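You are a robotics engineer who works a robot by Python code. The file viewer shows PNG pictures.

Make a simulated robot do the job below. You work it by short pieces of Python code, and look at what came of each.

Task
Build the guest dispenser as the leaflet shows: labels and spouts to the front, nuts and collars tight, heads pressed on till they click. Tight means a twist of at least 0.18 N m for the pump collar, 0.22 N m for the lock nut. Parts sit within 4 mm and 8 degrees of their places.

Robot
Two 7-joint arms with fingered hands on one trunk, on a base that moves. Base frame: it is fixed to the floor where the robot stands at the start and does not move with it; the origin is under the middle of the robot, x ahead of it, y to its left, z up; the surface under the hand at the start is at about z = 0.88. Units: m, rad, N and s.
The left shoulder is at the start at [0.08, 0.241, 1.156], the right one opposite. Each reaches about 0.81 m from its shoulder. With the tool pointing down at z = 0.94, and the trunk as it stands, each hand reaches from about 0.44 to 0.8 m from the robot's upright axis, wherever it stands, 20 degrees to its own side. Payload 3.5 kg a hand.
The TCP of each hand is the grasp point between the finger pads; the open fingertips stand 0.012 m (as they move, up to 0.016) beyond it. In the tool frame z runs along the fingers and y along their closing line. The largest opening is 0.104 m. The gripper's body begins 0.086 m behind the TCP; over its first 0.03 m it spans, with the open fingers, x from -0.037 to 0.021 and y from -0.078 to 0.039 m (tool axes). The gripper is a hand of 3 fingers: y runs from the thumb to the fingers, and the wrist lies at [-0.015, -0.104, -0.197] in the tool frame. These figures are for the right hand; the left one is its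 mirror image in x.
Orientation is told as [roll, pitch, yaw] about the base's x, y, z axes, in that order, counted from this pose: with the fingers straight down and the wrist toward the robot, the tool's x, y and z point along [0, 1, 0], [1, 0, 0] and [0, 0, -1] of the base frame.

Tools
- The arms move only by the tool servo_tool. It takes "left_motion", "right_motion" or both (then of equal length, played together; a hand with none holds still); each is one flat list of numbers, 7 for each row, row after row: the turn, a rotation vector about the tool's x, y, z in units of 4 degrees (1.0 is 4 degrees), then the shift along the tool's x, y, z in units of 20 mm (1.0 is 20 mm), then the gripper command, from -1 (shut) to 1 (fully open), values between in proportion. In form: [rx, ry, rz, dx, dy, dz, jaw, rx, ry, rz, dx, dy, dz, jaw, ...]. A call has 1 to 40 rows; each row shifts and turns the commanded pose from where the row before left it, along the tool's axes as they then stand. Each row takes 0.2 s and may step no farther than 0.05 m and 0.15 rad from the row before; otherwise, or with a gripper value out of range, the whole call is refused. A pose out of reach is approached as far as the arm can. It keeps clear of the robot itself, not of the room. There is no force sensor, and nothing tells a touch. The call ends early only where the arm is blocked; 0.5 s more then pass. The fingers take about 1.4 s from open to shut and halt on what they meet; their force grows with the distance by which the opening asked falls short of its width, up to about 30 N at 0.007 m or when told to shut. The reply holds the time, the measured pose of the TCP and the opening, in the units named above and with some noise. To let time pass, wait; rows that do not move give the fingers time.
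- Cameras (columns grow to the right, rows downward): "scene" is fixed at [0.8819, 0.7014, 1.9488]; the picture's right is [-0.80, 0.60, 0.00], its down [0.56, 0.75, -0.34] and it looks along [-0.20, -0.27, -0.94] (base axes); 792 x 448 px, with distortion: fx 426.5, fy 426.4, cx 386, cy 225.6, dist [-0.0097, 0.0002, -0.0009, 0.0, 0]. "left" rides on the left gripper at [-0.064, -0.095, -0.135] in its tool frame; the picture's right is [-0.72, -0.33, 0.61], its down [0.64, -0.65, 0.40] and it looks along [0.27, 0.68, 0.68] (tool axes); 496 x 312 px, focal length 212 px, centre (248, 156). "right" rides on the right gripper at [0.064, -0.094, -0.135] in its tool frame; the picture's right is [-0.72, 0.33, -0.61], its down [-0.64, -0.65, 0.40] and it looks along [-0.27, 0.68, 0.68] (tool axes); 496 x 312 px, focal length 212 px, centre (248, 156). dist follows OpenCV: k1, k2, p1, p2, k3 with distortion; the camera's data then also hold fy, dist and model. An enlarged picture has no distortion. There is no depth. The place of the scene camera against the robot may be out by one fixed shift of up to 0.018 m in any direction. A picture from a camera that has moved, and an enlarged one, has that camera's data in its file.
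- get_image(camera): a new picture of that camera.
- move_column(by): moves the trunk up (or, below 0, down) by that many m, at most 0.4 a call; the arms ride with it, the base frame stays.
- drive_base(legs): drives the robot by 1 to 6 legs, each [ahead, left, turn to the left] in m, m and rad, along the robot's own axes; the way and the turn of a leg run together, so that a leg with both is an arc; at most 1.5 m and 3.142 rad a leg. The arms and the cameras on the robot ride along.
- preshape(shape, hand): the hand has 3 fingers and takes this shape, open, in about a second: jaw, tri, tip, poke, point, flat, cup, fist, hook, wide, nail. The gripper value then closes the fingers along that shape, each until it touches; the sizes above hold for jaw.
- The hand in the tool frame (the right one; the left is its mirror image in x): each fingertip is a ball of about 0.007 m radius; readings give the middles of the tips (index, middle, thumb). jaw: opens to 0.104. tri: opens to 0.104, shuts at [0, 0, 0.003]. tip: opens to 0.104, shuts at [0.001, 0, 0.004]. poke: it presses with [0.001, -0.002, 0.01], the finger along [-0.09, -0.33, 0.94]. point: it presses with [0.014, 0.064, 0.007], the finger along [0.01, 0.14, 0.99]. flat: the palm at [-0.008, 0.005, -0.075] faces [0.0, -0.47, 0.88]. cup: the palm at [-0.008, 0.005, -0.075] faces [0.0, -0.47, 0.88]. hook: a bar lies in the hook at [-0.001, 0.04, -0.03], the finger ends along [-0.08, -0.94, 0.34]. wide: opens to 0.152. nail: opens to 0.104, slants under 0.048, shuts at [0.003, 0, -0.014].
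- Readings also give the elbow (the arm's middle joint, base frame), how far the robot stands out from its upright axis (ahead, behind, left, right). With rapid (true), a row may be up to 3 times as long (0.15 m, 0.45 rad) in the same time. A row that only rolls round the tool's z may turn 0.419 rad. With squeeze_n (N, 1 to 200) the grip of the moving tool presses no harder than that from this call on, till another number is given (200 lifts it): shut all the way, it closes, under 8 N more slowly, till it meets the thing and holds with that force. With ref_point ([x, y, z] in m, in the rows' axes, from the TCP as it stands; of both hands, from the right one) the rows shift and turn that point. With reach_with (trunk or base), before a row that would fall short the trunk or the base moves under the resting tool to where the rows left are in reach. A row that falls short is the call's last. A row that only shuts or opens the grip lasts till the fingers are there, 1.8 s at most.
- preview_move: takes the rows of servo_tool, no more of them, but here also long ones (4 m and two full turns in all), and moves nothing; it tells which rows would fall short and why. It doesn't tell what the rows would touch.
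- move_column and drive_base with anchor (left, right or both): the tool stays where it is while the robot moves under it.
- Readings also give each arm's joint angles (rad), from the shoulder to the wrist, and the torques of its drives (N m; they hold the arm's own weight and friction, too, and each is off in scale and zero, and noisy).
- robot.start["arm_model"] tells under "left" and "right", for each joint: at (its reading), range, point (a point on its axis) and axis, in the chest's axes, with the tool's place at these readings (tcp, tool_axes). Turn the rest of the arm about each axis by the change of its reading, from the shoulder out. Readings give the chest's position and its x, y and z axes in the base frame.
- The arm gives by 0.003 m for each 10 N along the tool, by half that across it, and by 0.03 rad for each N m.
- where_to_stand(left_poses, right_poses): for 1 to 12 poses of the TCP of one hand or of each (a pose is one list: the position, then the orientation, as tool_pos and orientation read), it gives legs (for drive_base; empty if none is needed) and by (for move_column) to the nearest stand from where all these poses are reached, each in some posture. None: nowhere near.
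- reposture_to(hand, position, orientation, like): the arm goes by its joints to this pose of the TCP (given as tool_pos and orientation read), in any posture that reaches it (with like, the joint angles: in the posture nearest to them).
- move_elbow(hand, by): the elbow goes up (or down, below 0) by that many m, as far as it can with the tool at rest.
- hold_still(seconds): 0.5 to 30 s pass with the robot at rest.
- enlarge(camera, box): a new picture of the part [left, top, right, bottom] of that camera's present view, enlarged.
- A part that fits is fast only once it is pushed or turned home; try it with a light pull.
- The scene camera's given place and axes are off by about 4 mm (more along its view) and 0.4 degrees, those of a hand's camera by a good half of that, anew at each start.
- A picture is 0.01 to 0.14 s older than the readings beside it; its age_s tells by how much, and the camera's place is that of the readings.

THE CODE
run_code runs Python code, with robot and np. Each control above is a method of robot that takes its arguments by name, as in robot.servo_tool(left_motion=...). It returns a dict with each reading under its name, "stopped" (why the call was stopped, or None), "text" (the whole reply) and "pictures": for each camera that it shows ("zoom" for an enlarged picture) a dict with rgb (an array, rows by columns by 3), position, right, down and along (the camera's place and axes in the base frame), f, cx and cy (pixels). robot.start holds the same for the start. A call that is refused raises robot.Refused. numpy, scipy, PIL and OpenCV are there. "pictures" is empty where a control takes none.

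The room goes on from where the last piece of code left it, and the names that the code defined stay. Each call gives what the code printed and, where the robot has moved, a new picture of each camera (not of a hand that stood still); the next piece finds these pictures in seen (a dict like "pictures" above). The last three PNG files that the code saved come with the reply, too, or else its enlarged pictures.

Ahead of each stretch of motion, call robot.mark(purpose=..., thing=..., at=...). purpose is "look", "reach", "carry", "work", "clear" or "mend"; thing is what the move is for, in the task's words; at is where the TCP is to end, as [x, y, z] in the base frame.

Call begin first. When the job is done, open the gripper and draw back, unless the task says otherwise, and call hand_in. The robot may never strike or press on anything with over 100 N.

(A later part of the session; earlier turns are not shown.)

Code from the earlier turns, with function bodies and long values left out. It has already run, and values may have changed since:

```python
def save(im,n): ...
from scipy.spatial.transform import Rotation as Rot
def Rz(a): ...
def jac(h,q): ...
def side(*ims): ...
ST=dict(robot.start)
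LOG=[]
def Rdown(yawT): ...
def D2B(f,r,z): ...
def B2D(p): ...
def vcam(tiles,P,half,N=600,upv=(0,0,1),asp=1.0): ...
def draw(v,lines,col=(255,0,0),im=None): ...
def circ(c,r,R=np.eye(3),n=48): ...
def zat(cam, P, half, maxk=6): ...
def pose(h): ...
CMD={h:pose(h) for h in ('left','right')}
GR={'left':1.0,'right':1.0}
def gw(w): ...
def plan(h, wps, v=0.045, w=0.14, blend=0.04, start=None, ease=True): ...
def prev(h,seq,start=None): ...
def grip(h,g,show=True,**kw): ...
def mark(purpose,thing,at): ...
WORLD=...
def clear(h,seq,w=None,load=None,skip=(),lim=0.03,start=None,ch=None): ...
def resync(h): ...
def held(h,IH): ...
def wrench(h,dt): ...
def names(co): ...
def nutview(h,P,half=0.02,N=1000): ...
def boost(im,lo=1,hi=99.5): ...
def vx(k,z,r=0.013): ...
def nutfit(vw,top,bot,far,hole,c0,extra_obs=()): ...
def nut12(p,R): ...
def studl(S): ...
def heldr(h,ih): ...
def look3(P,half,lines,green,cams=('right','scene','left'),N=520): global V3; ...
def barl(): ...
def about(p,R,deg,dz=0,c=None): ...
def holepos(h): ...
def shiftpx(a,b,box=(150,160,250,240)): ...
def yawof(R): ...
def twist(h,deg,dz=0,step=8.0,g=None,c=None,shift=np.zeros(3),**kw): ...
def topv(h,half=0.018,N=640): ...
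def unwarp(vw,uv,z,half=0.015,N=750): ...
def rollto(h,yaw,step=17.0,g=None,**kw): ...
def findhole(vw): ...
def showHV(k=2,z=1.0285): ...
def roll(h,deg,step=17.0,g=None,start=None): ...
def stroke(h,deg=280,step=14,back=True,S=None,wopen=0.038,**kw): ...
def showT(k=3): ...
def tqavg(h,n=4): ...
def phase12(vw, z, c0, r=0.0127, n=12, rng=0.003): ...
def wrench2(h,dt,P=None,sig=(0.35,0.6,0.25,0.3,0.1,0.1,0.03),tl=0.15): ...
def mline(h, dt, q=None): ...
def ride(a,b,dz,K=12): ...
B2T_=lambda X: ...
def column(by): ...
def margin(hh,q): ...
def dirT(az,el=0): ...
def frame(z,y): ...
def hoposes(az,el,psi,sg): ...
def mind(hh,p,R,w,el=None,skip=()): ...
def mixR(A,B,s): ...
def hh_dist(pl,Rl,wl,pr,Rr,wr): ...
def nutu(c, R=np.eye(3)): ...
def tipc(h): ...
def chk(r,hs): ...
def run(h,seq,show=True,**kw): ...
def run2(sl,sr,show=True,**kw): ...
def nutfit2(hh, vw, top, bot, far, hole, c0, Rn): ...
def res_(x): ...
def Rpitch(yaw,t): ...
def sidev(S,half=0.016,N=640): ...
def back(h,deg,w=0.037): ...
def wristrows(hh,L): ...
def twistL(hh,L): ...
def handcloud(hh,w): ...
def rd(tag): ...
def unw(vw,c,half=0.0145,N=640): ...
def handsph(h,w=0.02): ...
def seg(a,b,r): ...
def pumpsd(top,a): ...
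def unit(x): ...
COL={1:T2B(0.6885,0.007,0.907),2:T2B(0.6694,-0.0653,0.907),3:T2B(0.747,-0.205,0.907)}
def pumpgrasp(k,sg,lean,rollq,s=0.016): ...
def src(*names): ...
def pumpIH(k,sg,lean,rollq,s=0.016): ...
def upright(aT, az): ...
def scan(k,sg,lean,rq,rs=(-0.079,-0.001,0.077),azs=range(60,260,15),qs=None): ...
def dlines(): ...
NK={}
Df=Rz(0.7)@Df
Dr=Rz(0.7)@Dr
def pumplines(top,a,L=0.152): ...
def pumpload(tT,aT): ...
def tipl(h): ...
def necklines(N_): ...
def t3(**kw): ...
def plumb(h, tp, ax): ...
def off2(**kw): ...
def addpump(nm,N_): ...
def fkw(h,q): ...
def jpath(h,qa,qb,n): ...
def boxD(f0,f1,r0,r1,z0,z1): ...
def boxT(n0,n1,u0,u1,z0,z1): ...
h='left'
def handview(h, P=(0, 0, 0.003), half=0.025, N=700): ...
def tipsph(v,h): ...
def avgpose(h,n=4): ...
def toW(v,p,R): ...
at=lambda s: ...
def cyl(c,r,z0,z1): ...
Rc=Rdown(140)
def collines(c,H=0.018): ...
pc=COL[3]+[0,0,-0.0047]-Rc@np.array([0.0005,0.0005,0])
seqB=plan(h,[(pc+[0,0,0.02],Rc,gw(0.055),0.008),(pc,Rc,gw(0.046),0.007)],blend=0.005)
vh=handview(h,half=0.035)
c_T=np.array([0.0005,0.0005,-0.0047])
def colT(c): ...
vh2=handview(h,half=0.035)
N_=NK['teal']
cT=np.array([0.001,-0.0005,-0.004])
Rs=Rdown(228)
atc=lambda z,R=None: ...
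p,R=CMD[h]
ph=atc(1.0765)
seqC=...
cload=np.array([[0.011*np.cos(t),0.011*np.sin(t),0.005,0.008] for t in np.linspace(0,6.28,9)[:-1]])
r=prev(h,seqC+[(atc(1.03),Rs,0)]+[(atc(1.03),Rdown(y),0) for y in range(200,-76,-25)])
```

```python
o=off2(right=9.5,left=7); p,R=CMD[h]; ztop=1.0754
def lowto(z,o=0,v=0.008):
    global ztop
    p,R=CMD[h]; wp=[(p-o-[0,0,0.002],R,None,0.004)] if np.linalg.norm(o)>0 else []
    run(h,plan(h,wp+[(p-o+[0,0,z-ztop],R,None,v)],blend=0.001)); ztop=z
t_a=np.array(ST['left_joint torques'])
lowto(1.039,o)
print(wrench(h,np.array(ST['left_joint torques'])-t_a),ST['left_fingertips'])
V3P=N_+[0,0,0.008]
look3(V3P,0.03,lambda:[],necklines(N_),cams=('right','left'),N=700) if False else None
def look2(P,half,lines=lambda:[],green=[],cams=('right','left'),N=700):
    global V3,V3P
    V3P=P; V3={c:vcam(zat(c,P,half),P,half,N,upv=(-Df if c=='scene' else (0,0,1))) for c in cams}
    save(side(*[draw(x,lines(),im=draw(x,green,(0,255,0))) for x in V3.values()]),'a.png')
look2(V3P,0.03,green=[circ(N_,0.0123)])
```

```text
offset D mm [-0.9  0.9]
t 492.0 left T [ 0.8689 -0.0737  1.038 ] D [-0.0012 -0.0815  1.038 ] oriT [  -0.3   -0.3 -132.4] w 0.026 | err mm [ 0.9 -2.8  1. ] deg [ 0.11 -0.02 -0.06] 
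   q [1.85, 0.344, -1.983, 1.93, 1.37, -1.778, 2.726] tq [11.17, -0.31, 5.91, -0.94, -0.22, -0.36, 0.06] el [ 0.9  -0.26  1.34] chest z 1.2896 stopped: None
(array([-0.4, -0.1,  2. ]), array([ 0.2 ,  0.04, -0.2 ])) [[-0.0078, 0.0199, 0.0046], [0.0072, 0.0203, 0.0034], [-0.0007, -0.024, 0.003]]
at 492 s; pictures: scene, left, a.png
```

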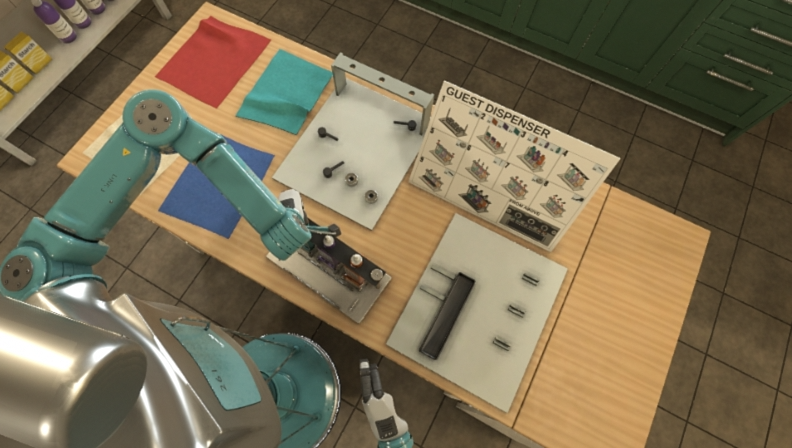

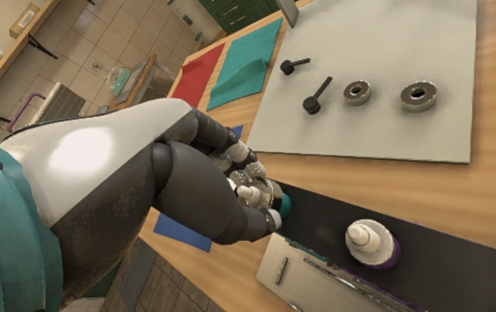

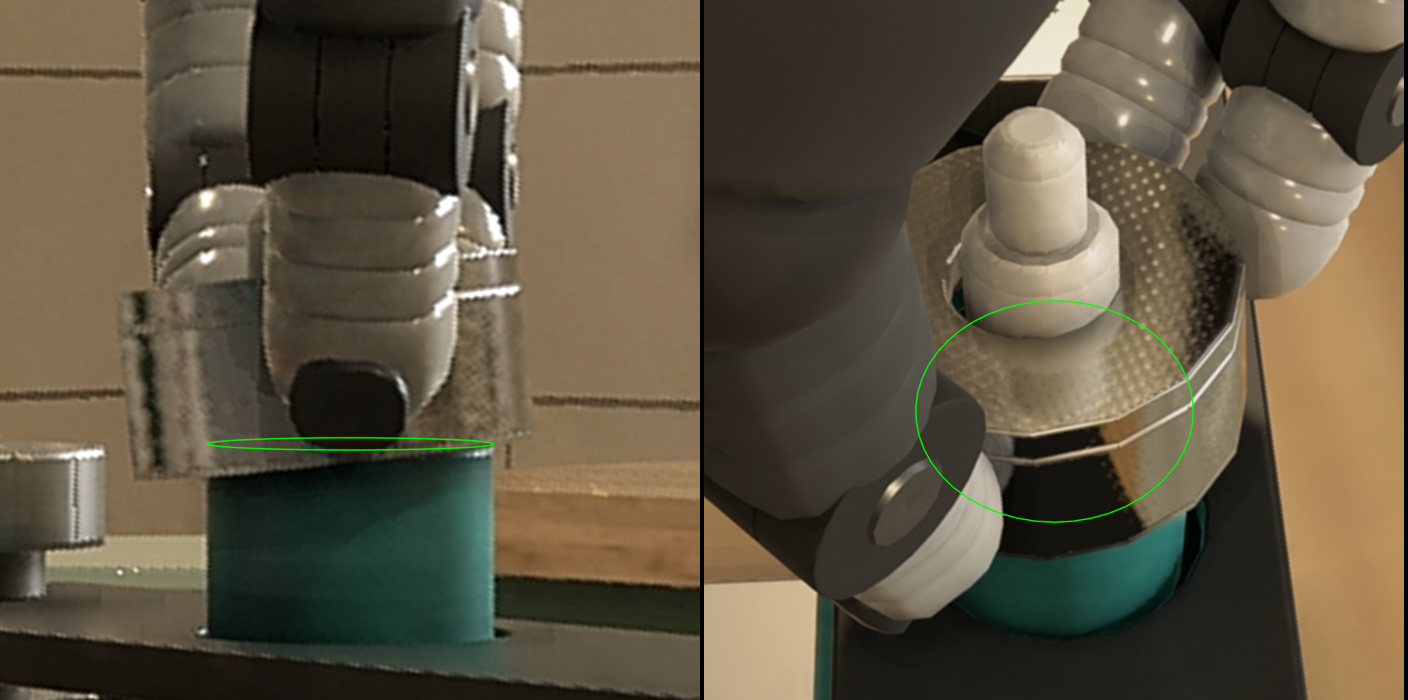

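```python
o=off2(right=-26,left=5); p,R=CMD[h]
run(h,[(p-o*0.5+[0,0,0.0005],R,GR[h]),(p-o,R,GR[h]),(p-o-[0,0,0.001],R,GR[h])]); ztop-=0.001
print(wrench(h,np.array(ST['left_joint torques'])-t_a),ST['left_fingertips'])
look2(V3P,0.03,green=[circ(N_,0.0123)])
```

```text
offset D mm [-0.6 -4.3]
t 493.0 left T [ 0.8704 -0.0704  1.035 ] D [-1.000e-04 -7.810e-02  1.035e+00] oriT [  -0.3   -0.4 -132.3] w 0.0261 | err mm [ 1.2 -3.7 -1. ] deg [ 0.    0.02 -0.  ] 
   q [1.843, 0.332, -1.981, 1.923, 1.37, -1.78, 2.731] tq [11.51, 0.96, 6.44, -0.48, -0.28, -0.3, 0.07] el [ 0.9  -0.26  1.34] chest z 1.2896 stopped: None
(array([-0.9,  0.4,  0.7]), array([-0.04, -0.04, -0.1 ])) [[-0.0078, 0.0199, 0.0046], [0.0072, 0.0203, 0.0034], [-0.0007, -0.024, 0.003]]
at 493 s; pictures: scene, left, a.png
```

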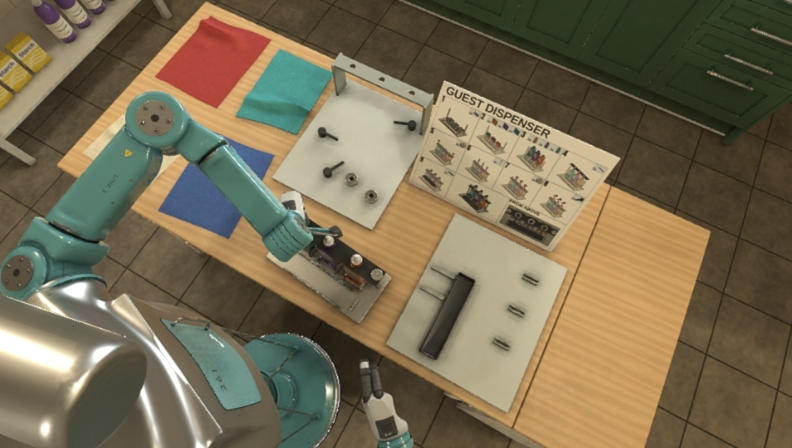

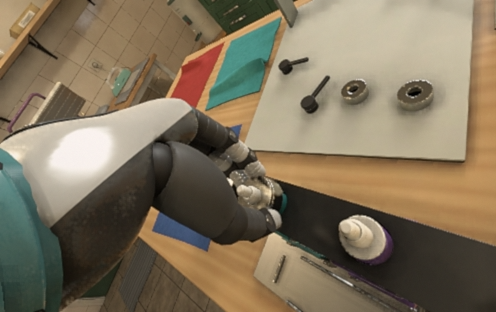

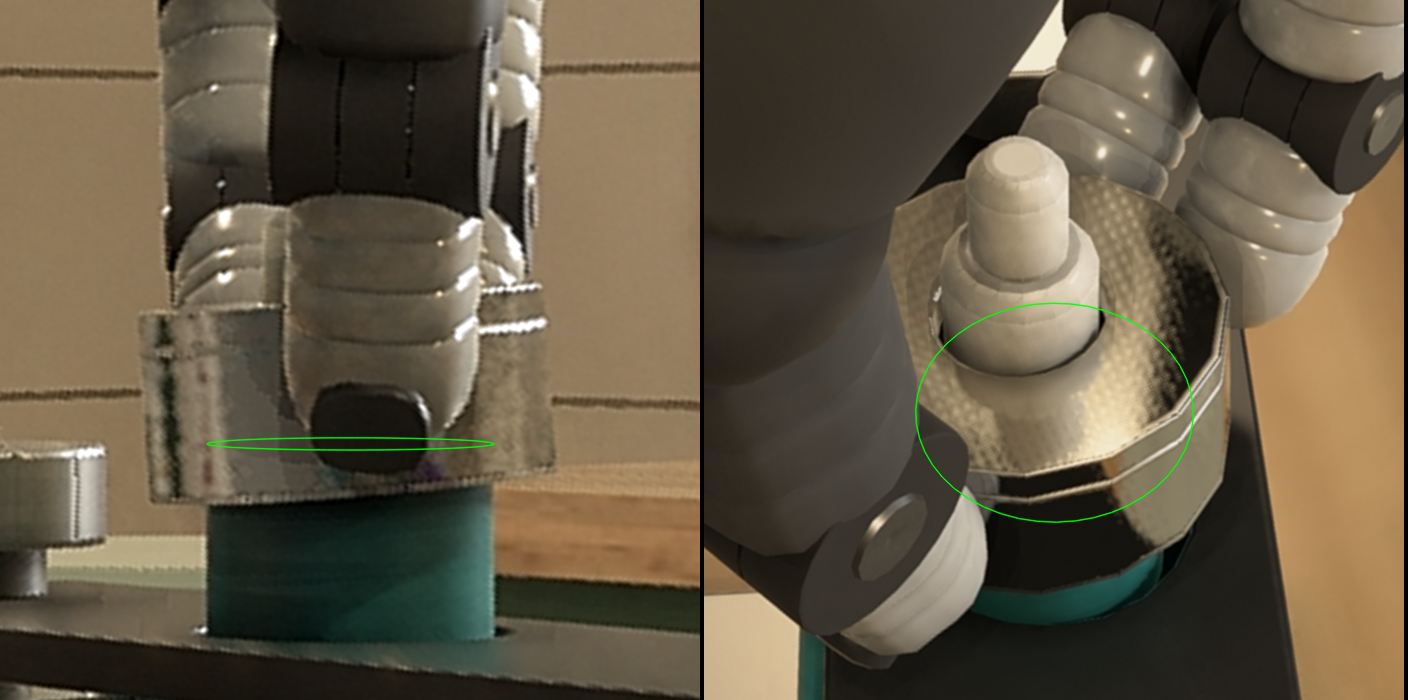

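```python
ztop=1.0374; lowto(1.0342,v=0.002)
print(wrench(h,np.array(ST['left_joint torques'])-t_a),ST['left_fingertips'])
look2(V3P,0.03,green=[circ(N_,0.0123)])
```

```text
t 493.5 left T [ 0.8698 -0.0692  1.0322] D [-8.0000e-04 -7.7000e-02  1.0322e+00] oriT [  -0.3   -0.4 -132.3] w 0.0262 | err mm [ 0.7 -2.6 -0.6] deg [ 0.    0.02 -0.  ] 
   q [1.84, 0.332, -1.984, 1.92, 1.365, -1.778, 2.731] tq [10.72, -0.65, 5.67, -0.84, -0.16, -0.16, -0.03] el [ 0.9  -0.26  1.33] chest z 1.2896 stopped: None
(array([-0.4, -0.4,  3.3]), array([ 0.21,  0.06, -0.12])) [[-0.0081, 0.0197, 0.0048], [0.0072, 0.0203, 0.0034], [-0.0007, -0.024, 0.003]]
at 494 s; pictures: scene, a.png
```

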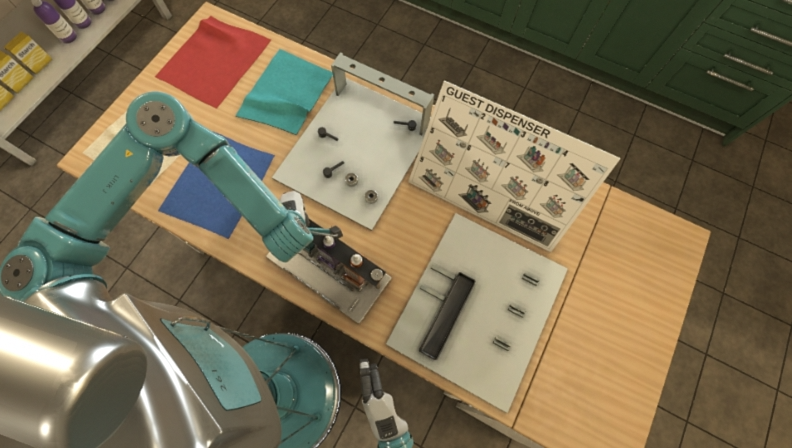

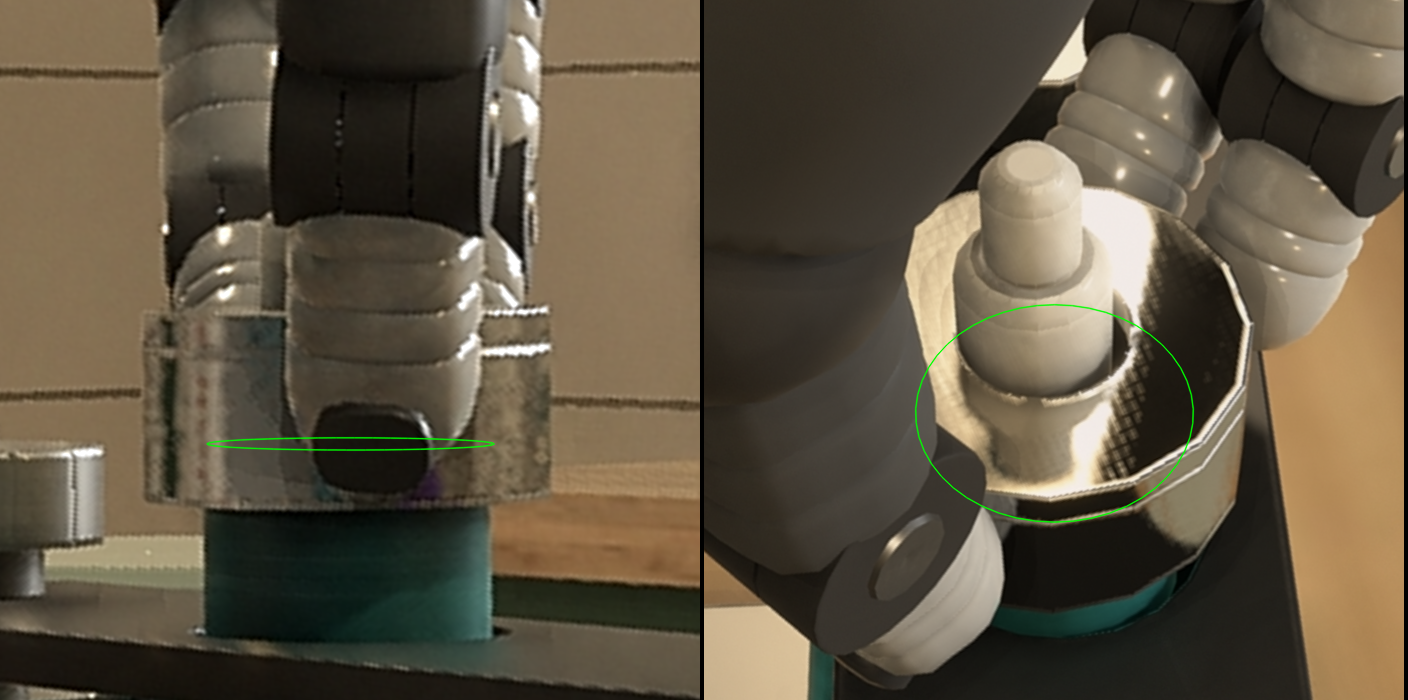

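```python
def screw(h,deg,dz,step=16.0,g=-1,dxy=np.zeros(3)):
    pa,Ra=CMD[h]; n=int(np.ceil(abs(deg)/step))+1
    u=np.r_[0.5,np.ones(n-2),0.5] if n>2 else np.ones(n); c=np.cumsum(u)/u.sum()
    return [(pa+x*(np.array([0,0,-dz])+dxy),Ra@Rot.from_rotvec([0,0,np.radians(deg*x)]).as_matrix(),g) for x in c]
def colview(half=0.03,N=600,cams=('right','left')): look2(N_+[0,0,0.004],half,green=[circ(N_,0.0123)],N=N,cams=cams)
mark('work','collar',N_+[0,0,0.002])
grip(h,-1,squeeze_n=17,show=False); print(ST['left_fingertips'])
s=screw(h,140,0.001); print(yawof(CMD[h][1]),yawof(s[-1][1]))
run(h,s); print('twist',twistL(h,LOG[-1]),ST['left_fingertips']); colview(N=700)
```

```text
[[-0.0092, 0.0182, 0.0036], [0.0098, 0.0197, 0.0046], [0.0007, -0.0207, 0.0036]]
227.6715547252671 87.6711405622705
t 496.9 left T [ 0.8709 -0.0703  1.0324] D [ 4.0000e-04 -7.7900e-02  1.0324e+00] oriT [ 0.4 -0.3 87.9] w 0.0238 | err mm [ 1.7 -3.6  0.6] deg [0.41 0.1  0.24] 
   q [1.894, 0.89, -2.094, 1.96, 1.861, -0.59, -0.426] tq [10.18, -1.6, 7.06, -0.55, 0.03, 0.31, -0.04] el [ 0.94 -0.42  1.33] chest z 1.2887 stopped: None
twist -0.025071767446996275 [[-0.009, 0.0175, 0.0042], [0.0098, 0.0197, 0.0046], [-0.0011, -0.0204, 0.0028]]
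at 497 s; pictures: scene, left, a.png
```

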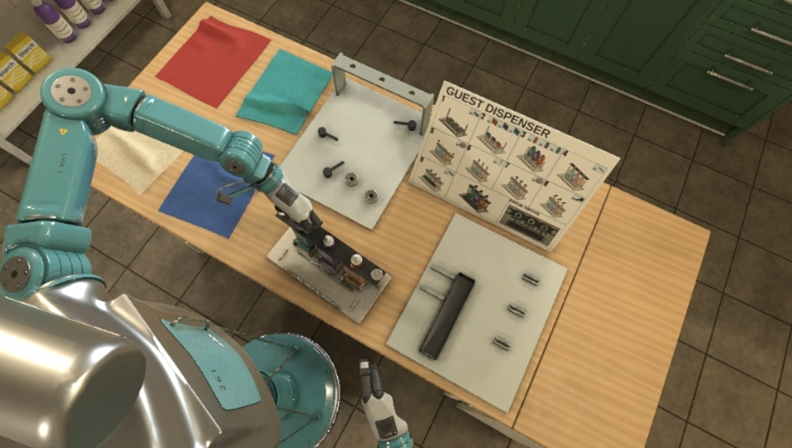

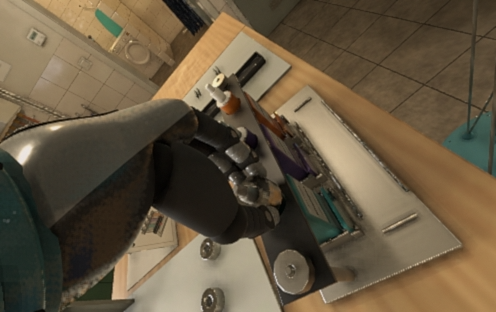

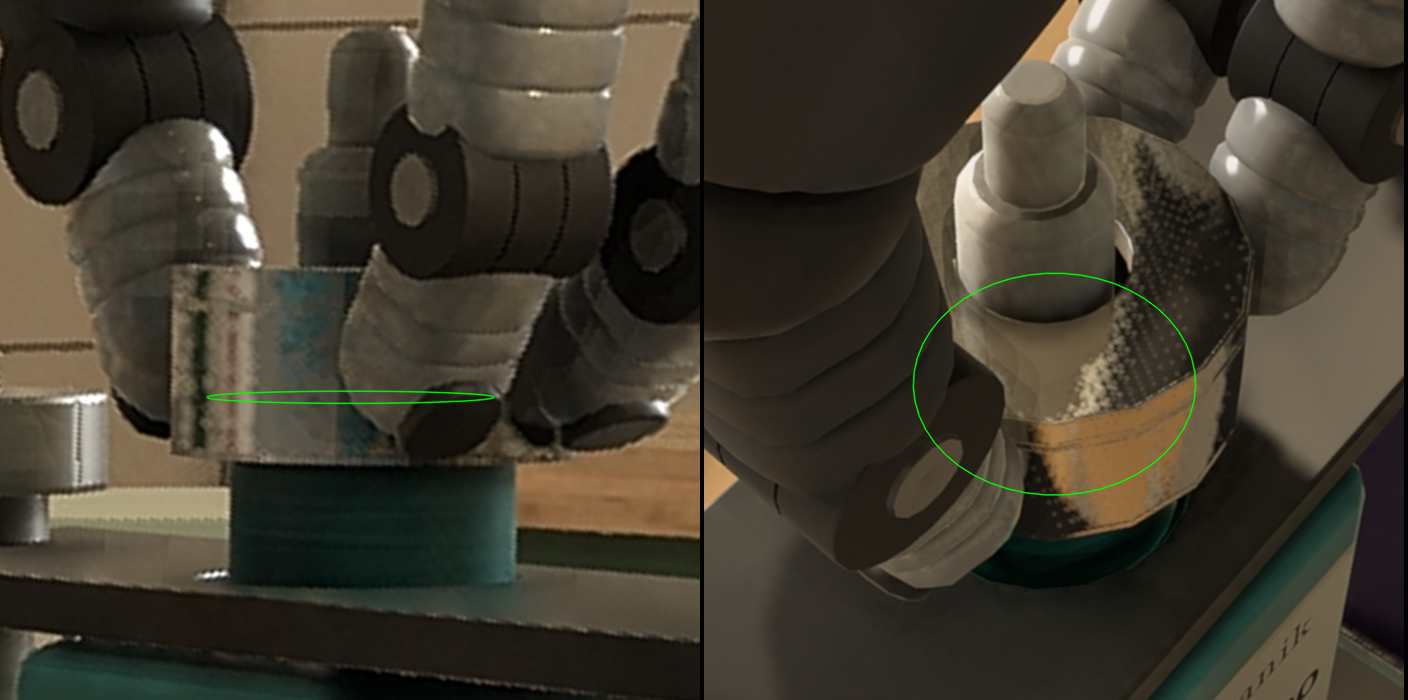

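```python
cT=np.array([0.0017,-0.0003,0])
def screw(h,deg,dz,step=16.0,g=-1,o=np.zeros(3),start=None):
    pa,Ra=CMD[h] if start is None else start; n=int(np.ceil(abs(deg)/step))+1; C=pa+Ra@cT
    u=np.r_[0.5,np.ones(n-2),0.5] if n>2 else np.ones(n); c=np.cumsum(u)/u.sum(); out=[]
    for i,x in enumerate(c):
        R=Rz(-deg*x)@Ra; out.append((C+[0,0,-dz*x]-o*min(1,(i+1)/3)-R@cT,R,g))
    return out
o=V3['right']['right']*0.0022
run(h,screw(h,143,0.0005,o=o)); print('twist',twistL(h,LOG[-1]),ST['left_fingertips']); colview(N=700)
```

```text
t 499.2 left T [ 0.8697 -0.0714  1.0309] D [-7.0000e-04 -7.9200e-02  1.0309e+00] oriT [  0.9  -0.2 -55.4] w 0.0236 | err mm [ 2.  -1.7 -0.4] deg [ 0.19 -0.46 -0.11] 
   q [1.693, 0.265, -1.871, 1.318, 1.957, -1.904, -2.74] tq [13.65, 0.53, 6.33, -0.58, 0.33, -0.24, 0.02] el [ 0.9  -0.24  1.3 ] chest z 1.2913 stopped: None
twist -0.03094193869074249 [[-0.009, 0.0175, 0.0042], [0.0098, 0.0197, 0.0046], [-0.0011, -0.0204, 0.0028]]
at 499 s; pictures: scene, left, a.png
```

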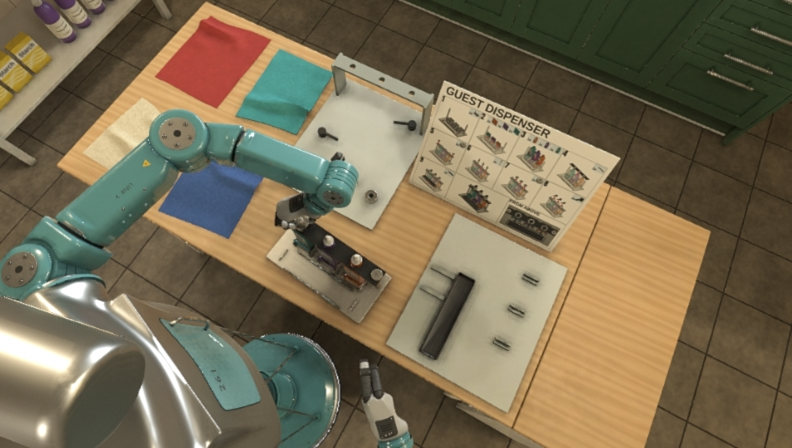

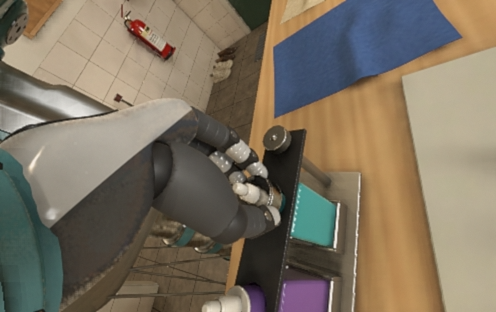

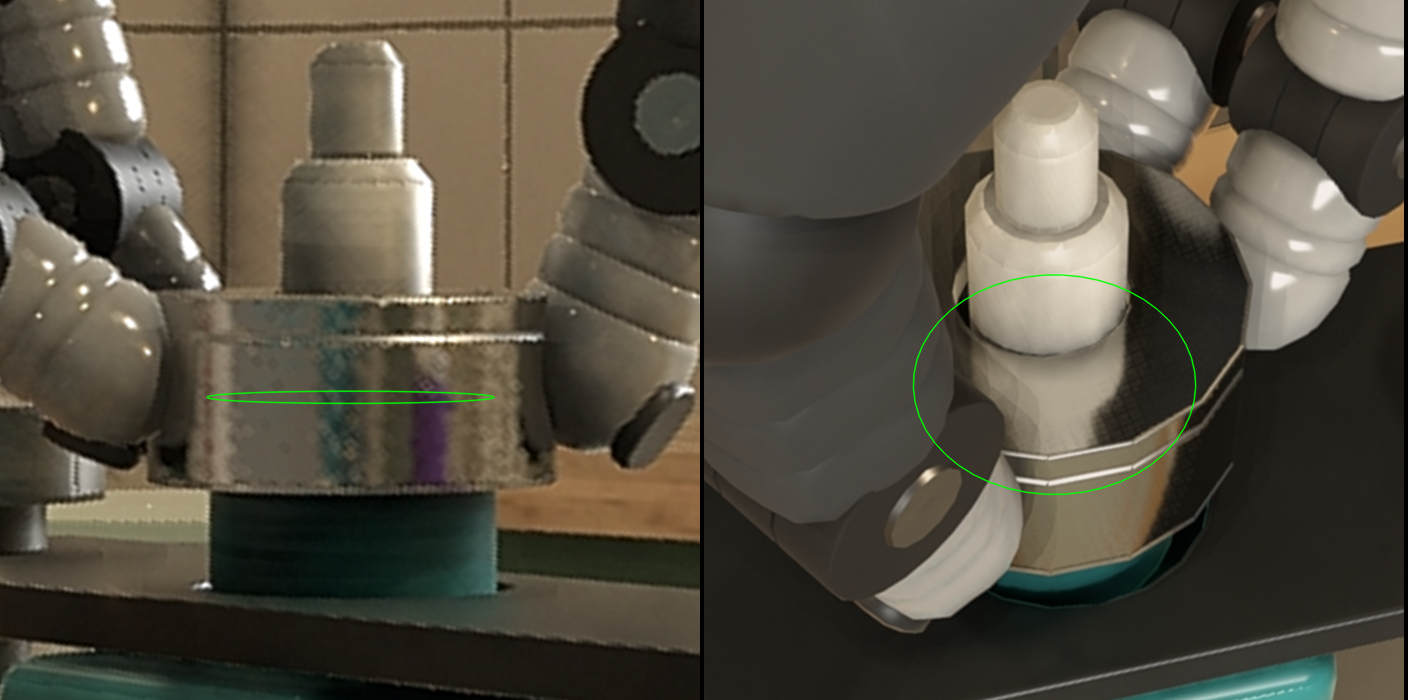

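```python
def rewind(h,deg,dz=0,w=0.043,o=np.zeros(3),step=21):
    return [(*CMD[h],gw(w))]+screw(h,-deg,dz,step=step,g=gw(w),o=o)
WORLD['teal_collar']=cyl(N_,0.017,1.016,1.033)
s=rewind(h,283,0.0015); clear(h,s,w=0.043)
run(h,s,show=False); pa,Ra=avgpose(h); print('free pose: collar axis minus neck',((B2D(pa+Ra@cT)-B2D(N_))*1000).round(1))
grip(h,-1,show=False); print(ST['left_fingertips'])
run(h,screw(h,283,0.0023,step=18)); print('twist',twistL(h,LOG[-1]),ST['left_fingertips']); colview(N=700)
```

```text
clear: {'postL': (9, 9, 'z-0.01'), 'bar': (8, 16, 'z0.00'), 'nutL': (8, 9, 'z-0.01'), 'teal': (6, 9, 'z0.00'), 'purple': (19, 8, 'z-0.01'), 'pump_purple': (16, 8, 'z-0.02'), 'pump_teal': (8, 9, 'z0.00'), 'teal_collar': (1, 9, 'z0.00')} wrist dist 0.30..0.50 rows 16
free pose: collar axis minus neck [1.7 0.6 3.4]
[[-0.0079, 0.019, 0.0033], [0.0093, 0.0213, 0.0043], [-0.001, -0.0203, 0.0019]]
t 509.7 left T [ 0.8684 -0.0722  1.0263] D [-0.0018 -0.0802  1.0263] oriT [  1.3  -0.1 -55.1] w 0.0253 | err mm [ 0.7 -2.6 -1.2] deg [ 0.56 -0.62  0.23] 
   q [1.693, 0.264, -1.888, 1.312, 1.967, -1.881, -2.751] tq [13.23, -0.92, 7.13, 0.21, 1.57, -0.4, -0.17] el [ 0.9  -0.24  1.3 ] chest z 1.2921 stopped: None
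twist 0.035909674165619555 [[-0.0093, 0.0175, 0.0045], [0.0091, 0.0197, 0.0038], [-0.001, -0.0203, 0.0019]]
at 510 s; pictures: scene, left, a.png
```

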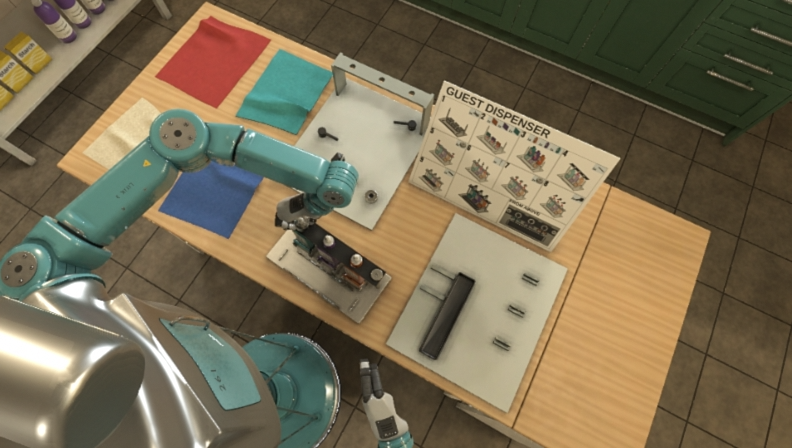

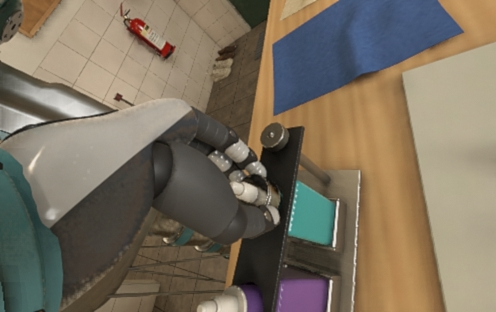

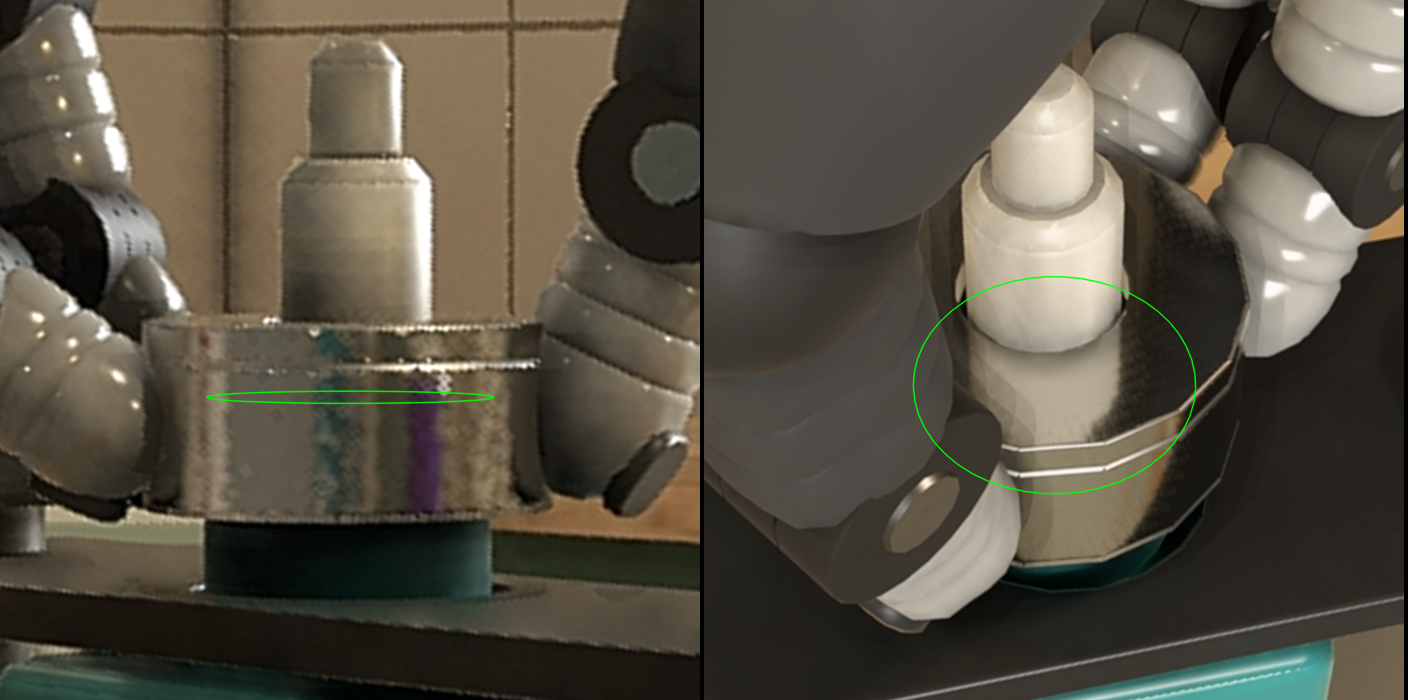

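```python
def twavg(h,n=8):
    v=[]
    for _ in range(n):
        r=robot.get_image(camera='scene'); v.append(twistL(h,r) if h+'_joint torques' in r else np.nan)
    return np.round([np.mean(v),np.std(v)],3)
print(twavg(h))
s=rewind(h,283,0.0,o=0.001*Df); run(h,s,show=False); pa,Ra=avgpose(h); print('free pose: collar axis minus neck',((B2D(pa+Ra@cT)-B2D(N_))*1000).round(1),twavg(h))
grip(h,-1,show=False); print(ST['left_fingertips'])
run(h,screw(h,160,0.0012,step=18)); print('twist',twavg(h),ST['left_fingertips']); colview(N=700)
```

```text
[nan nan]
free pose: collar axis minus neck [-0.8  2.4  2.2] [nan nan]
[[-0.0096, 0.0173, 0.0037], [0.0092, 0.0211, 0.0034], [0.0, -0.0226, 0.0031]]
t 518.6 left T [ 0.8715 -0.071   1.0258] D [ 0.0011 -0.0786  1.0258] oriT [ 0.3 -0.3 67.6] w 0.0256 | err mm [ 1.9 -2.3 -0.5] deg [ 0.42 -0.1  -0.04] 
   q [1.733, 0.845, -1.922, 1.789, 2.119, -0.831, -0.974] tq [12.15, -2.27, 9.99, -1.01, 0.7, 0.79, -0.15] el [ 0.93 -0.41  1.3 ] chest z 1.2914 stopped: None
twist [nan nan] [[-0.008, 0.0164, 0.0027], [0.0089, 0.02, 0.0038], [-0.001, -0.0211, 0.0026]]
at 519 s; pictures: scene, left, a.png
```

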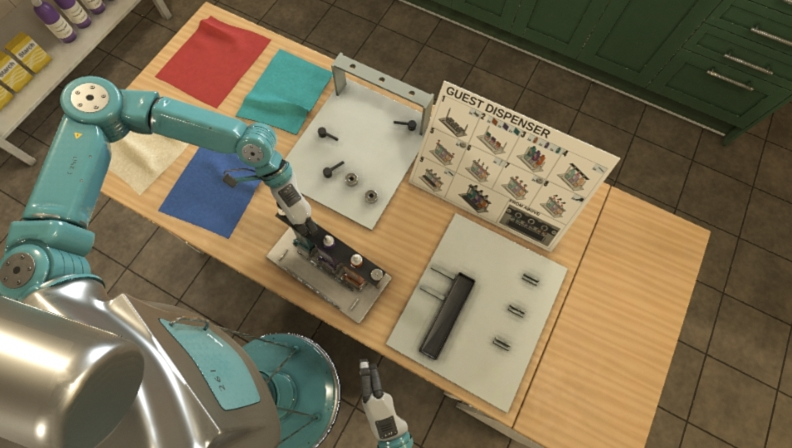

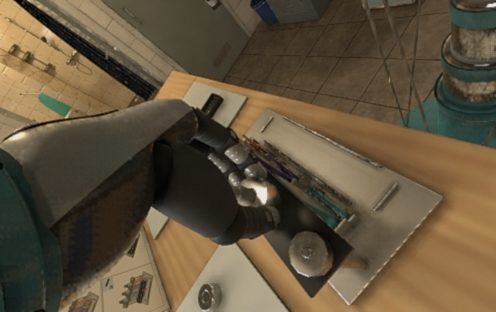

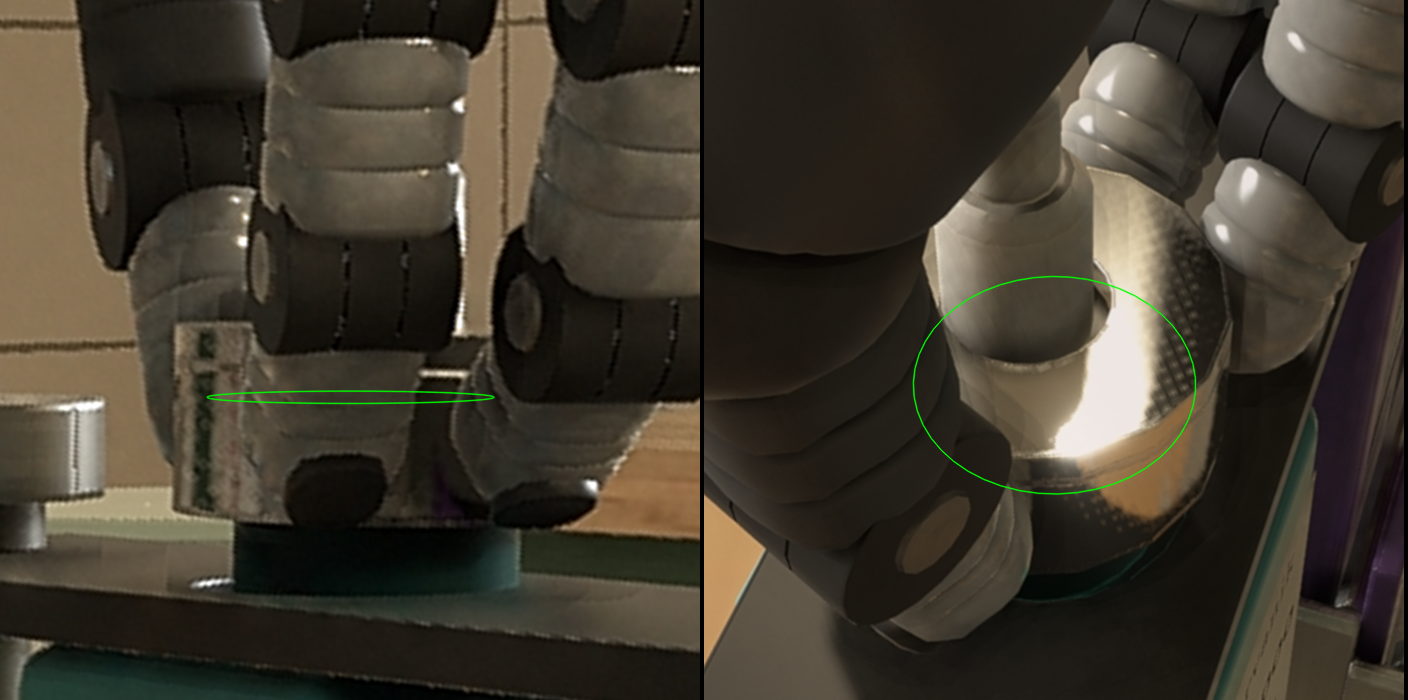

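```python
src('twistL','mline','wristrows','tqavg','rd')
for L in LOG[-9:]: print(L['time_s'],round(twistL(h,L),3),L['left_joint angles'],L['left_joint torques'],L['left_grip_width'])
look2(D2B(0,-0.079,0.96),0.085,cams=('right','left'))
```

```text
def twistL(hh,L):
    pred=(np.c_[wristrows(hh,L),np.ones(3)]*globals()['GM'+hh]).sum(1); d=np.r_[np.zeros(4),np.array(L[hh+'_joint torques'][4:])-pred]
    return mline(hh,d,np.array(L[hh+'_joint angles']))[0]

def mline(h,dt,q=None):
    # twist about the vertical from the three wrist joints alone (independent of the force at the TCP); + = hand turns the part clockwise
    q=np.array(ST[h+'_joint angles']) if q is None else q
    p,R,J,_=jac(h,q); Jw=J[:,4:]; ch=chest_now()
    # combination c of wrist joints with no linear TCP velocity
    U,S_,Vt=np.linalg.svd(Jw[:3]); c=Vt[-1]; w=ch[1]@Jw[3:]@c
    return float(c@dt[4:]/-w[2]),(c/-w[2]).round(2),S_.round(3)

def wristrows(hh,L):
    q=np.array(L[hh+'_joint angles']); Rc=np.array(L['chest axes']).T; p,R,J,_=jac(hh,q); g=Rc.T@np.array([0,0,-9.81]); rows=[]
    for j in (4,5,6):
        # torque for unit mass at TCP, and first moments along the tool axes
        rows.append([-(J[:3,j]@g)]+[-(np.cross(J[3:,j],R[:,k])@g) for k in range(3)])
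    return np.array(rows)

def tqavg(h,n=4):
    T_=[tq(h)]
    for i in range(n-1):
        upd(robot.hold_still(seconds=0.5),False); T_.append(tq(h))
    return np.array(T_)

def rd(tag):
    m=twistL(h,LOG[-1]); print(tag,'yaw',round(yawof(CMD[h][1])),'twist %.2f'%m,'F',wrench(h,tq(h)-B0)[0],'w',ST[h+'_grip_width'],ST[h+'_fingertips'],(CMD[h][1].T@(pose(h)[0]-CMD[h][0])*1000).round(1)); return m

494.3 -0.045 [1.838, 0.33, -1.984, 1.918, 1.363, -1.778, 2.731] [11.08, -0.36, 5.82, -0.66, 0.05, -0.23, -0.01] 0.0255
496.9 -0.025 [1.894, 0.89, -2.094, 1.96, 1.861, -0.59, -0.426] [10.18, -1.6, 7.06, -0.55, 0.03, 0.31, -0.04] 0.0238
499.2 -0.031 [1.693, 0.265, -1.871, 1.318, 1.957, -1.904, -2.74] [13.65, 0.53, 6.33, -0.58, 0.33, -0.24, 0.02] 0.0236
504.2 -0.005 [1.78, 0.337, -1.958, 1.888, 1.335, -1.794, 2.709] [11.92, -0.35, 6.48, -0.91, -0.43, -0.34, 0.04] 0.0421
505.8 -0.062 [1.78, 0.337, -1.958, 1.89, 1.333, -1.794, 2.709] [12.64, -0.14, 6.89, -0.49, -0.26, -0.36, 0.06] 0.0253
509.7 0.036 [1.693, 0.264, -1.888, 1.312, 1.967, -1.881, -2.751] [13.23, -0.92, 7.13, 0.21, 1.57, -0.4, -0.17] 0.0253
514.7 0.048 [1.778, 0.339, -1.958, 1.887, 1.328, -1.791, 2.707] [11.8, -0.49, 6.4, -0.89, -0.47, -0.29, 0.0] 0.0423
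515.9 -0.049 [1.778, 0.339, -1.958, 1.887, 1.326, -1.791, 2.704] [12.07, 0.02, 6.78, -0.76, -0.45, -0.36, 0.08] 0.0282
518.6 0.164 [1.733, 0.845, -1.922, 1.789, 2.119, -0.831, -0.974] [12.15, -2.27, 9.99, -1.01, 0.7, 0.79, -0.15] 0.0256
at 519 s; pictures: a.png
```

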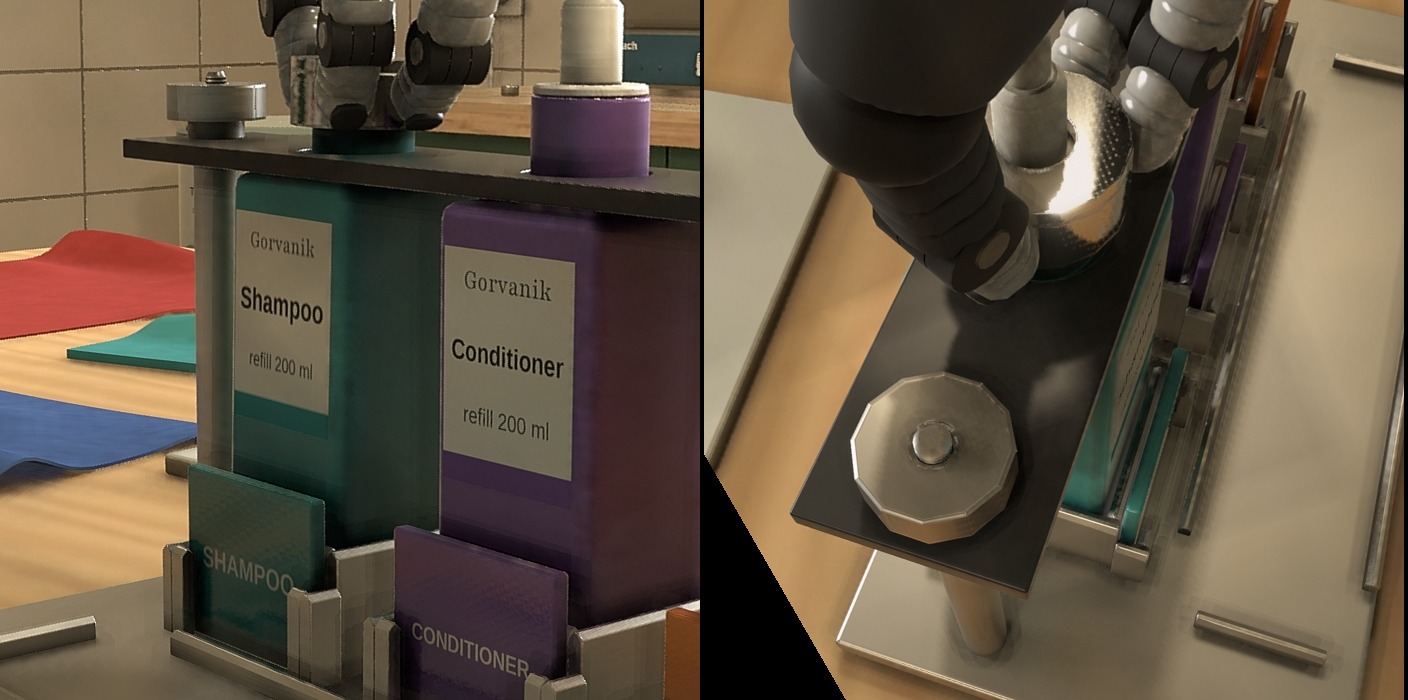

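```python
def tighten(deg,o=np.zeros(3),dz=0):
    run(h,screw(h,deg,dz,step=6,o=o),show=False); p,R=pose(h)
    print('yaw',round(yawof(R),1),'twist %.2f'%twistL(h,LOG[-1]),'axis-neck',((B2D(p+R@cT)-B2D(N_))*1000).round(1),'tq',ST[h+'_joint torques'],ST[h+'_grip_width'],ST[h+'_fingertips']); return twistL(h,LOG[-1])
colview(N=700); vA=dict(V3)
tighten(15,o=V3['right']['right']*0.002)
colview(N=700)
```

```text
yaw 52.5 twist -0.02 axis-neck [ 0.9 -0.5  1.9] tq [11.62, -1.03, 8.44, -0.39, 0.66, 0.06, 0.02] 0.0256 [[-0.0085, 0.0163, 0.0028], [0.0089, 0.02, 0.0038], [0.0002, -0.0211, 0.003]]
at 520 s; pictures: scene, left, a.png
```

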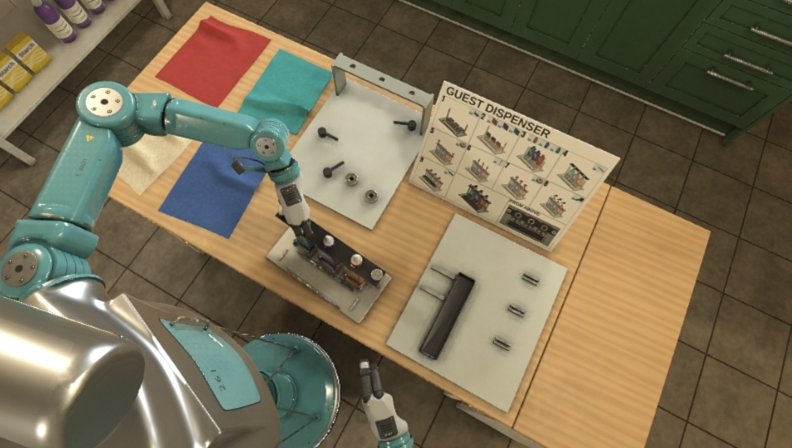

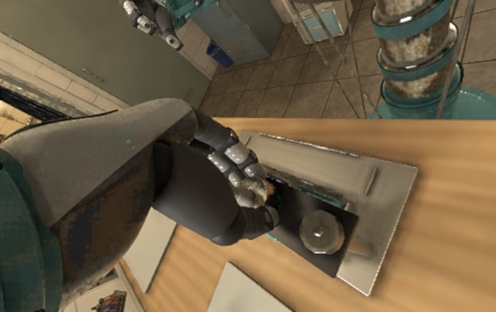

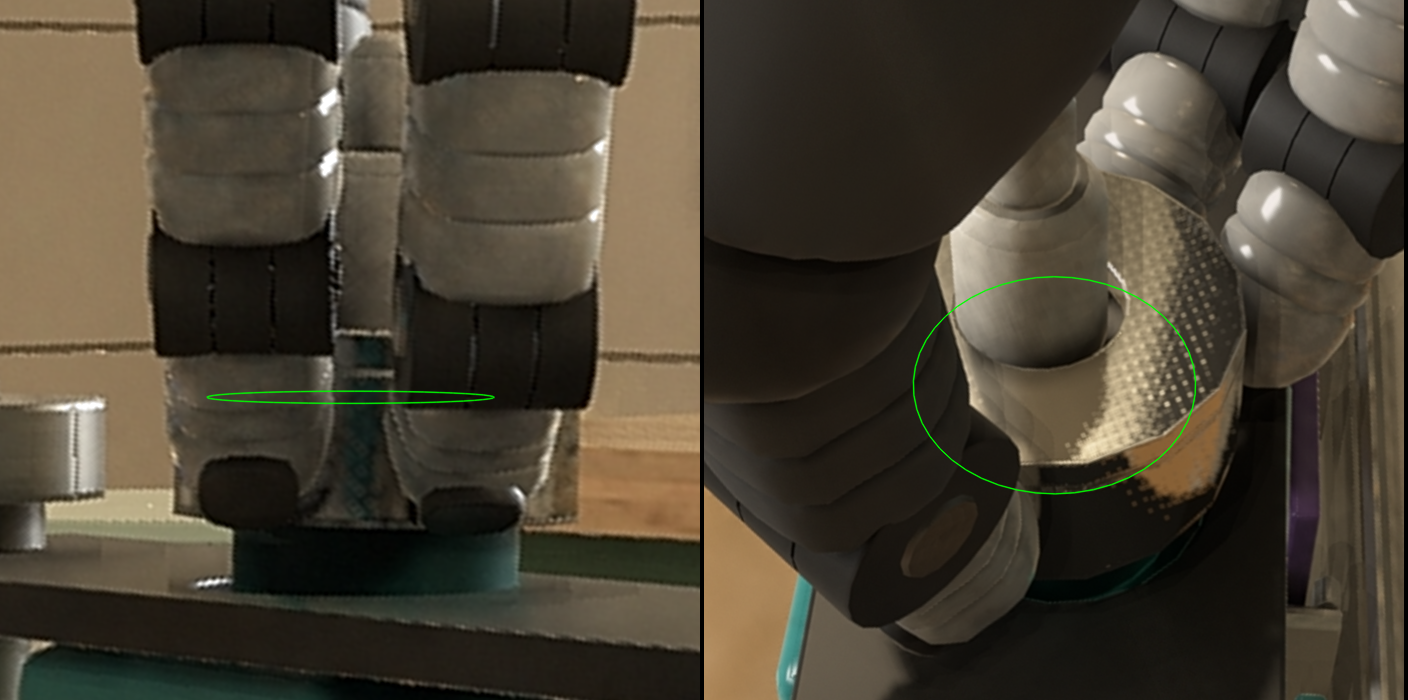

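```python
def wforce(hh,L):
    pred=(np.c_[wristrows(hh,L),np.ones(3)]*globals()['GM'+hh]).sum(1); d=np.array(L[hh+'_joint torques'][4:])-pred
    q=np.array(L[hh+'_joint angles']); p,R,J,_=jac(hh,q); Rc=np.array(L['chest axes']).T
    Jv=Rc@J[:3,4:]; Jw=Rc@J[3:,4:]
    A=np.c_[Jv[0],Jv[1],Jw[2]]; x=np.linalg.solve(A,d)   # what the hand puts on the part, vertical force taken as 0
    F=np.r_[x[:2],0]; return np.round([F@Df,F@Dr],1),round(-x[2],3)
for L in LOG[-10:]: print(L['time_s'],wforce(h,L))
for i in range(3):
    t_=tighten(15,o=V3['right']['right']*(0.001 if i==0 else 0),dz=0.0001); print(wforce(h,LOG[-1]))
    if t_>0.2: break
colview(N=700)
```

```text
494.3 (array([1.8, 0.6]), np.float64(-0.045))
496.9 (array([-1.6, -1.2]), np.float64(-0.025))
499.2 (array([-0.3,  0.7]), np.float64(-0.031))
504.2 (array([-0.6,  0.4]), np.float64(-0.005))
505.8 (array([0.1, 0.2]), np.float64(-0.062))
509.7 (array([5.5, 1.6]), np.float64(0.036))
514.7 (array([-0.6,  0.5]), np.float64(0.048))
515.9 (array([-0.7,  0.3]), np.float64(-0.049))
518.6 (array([-1.1,  3.2]), np.float64(0.164))
519.9 (array([-0.3, -0.6]), np.float64(-0.019))
yaw 38.0 twist 0.21 axis-neck [ 1.5 -1.8 -0.1] tq [12.01, -1.12, 8.27, -0.46, 1.03, -0.02, -0.15] 0.0251 [[-0.0079, 0.0158, 0.0035], [0.0089, 0.02, 0.0038], [-0.0009, -0.0208, 0.0026]]
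(array([0.7, 1.2]), np.float64(0.21))
at 521 s; pictures: scene, left, a.png
```

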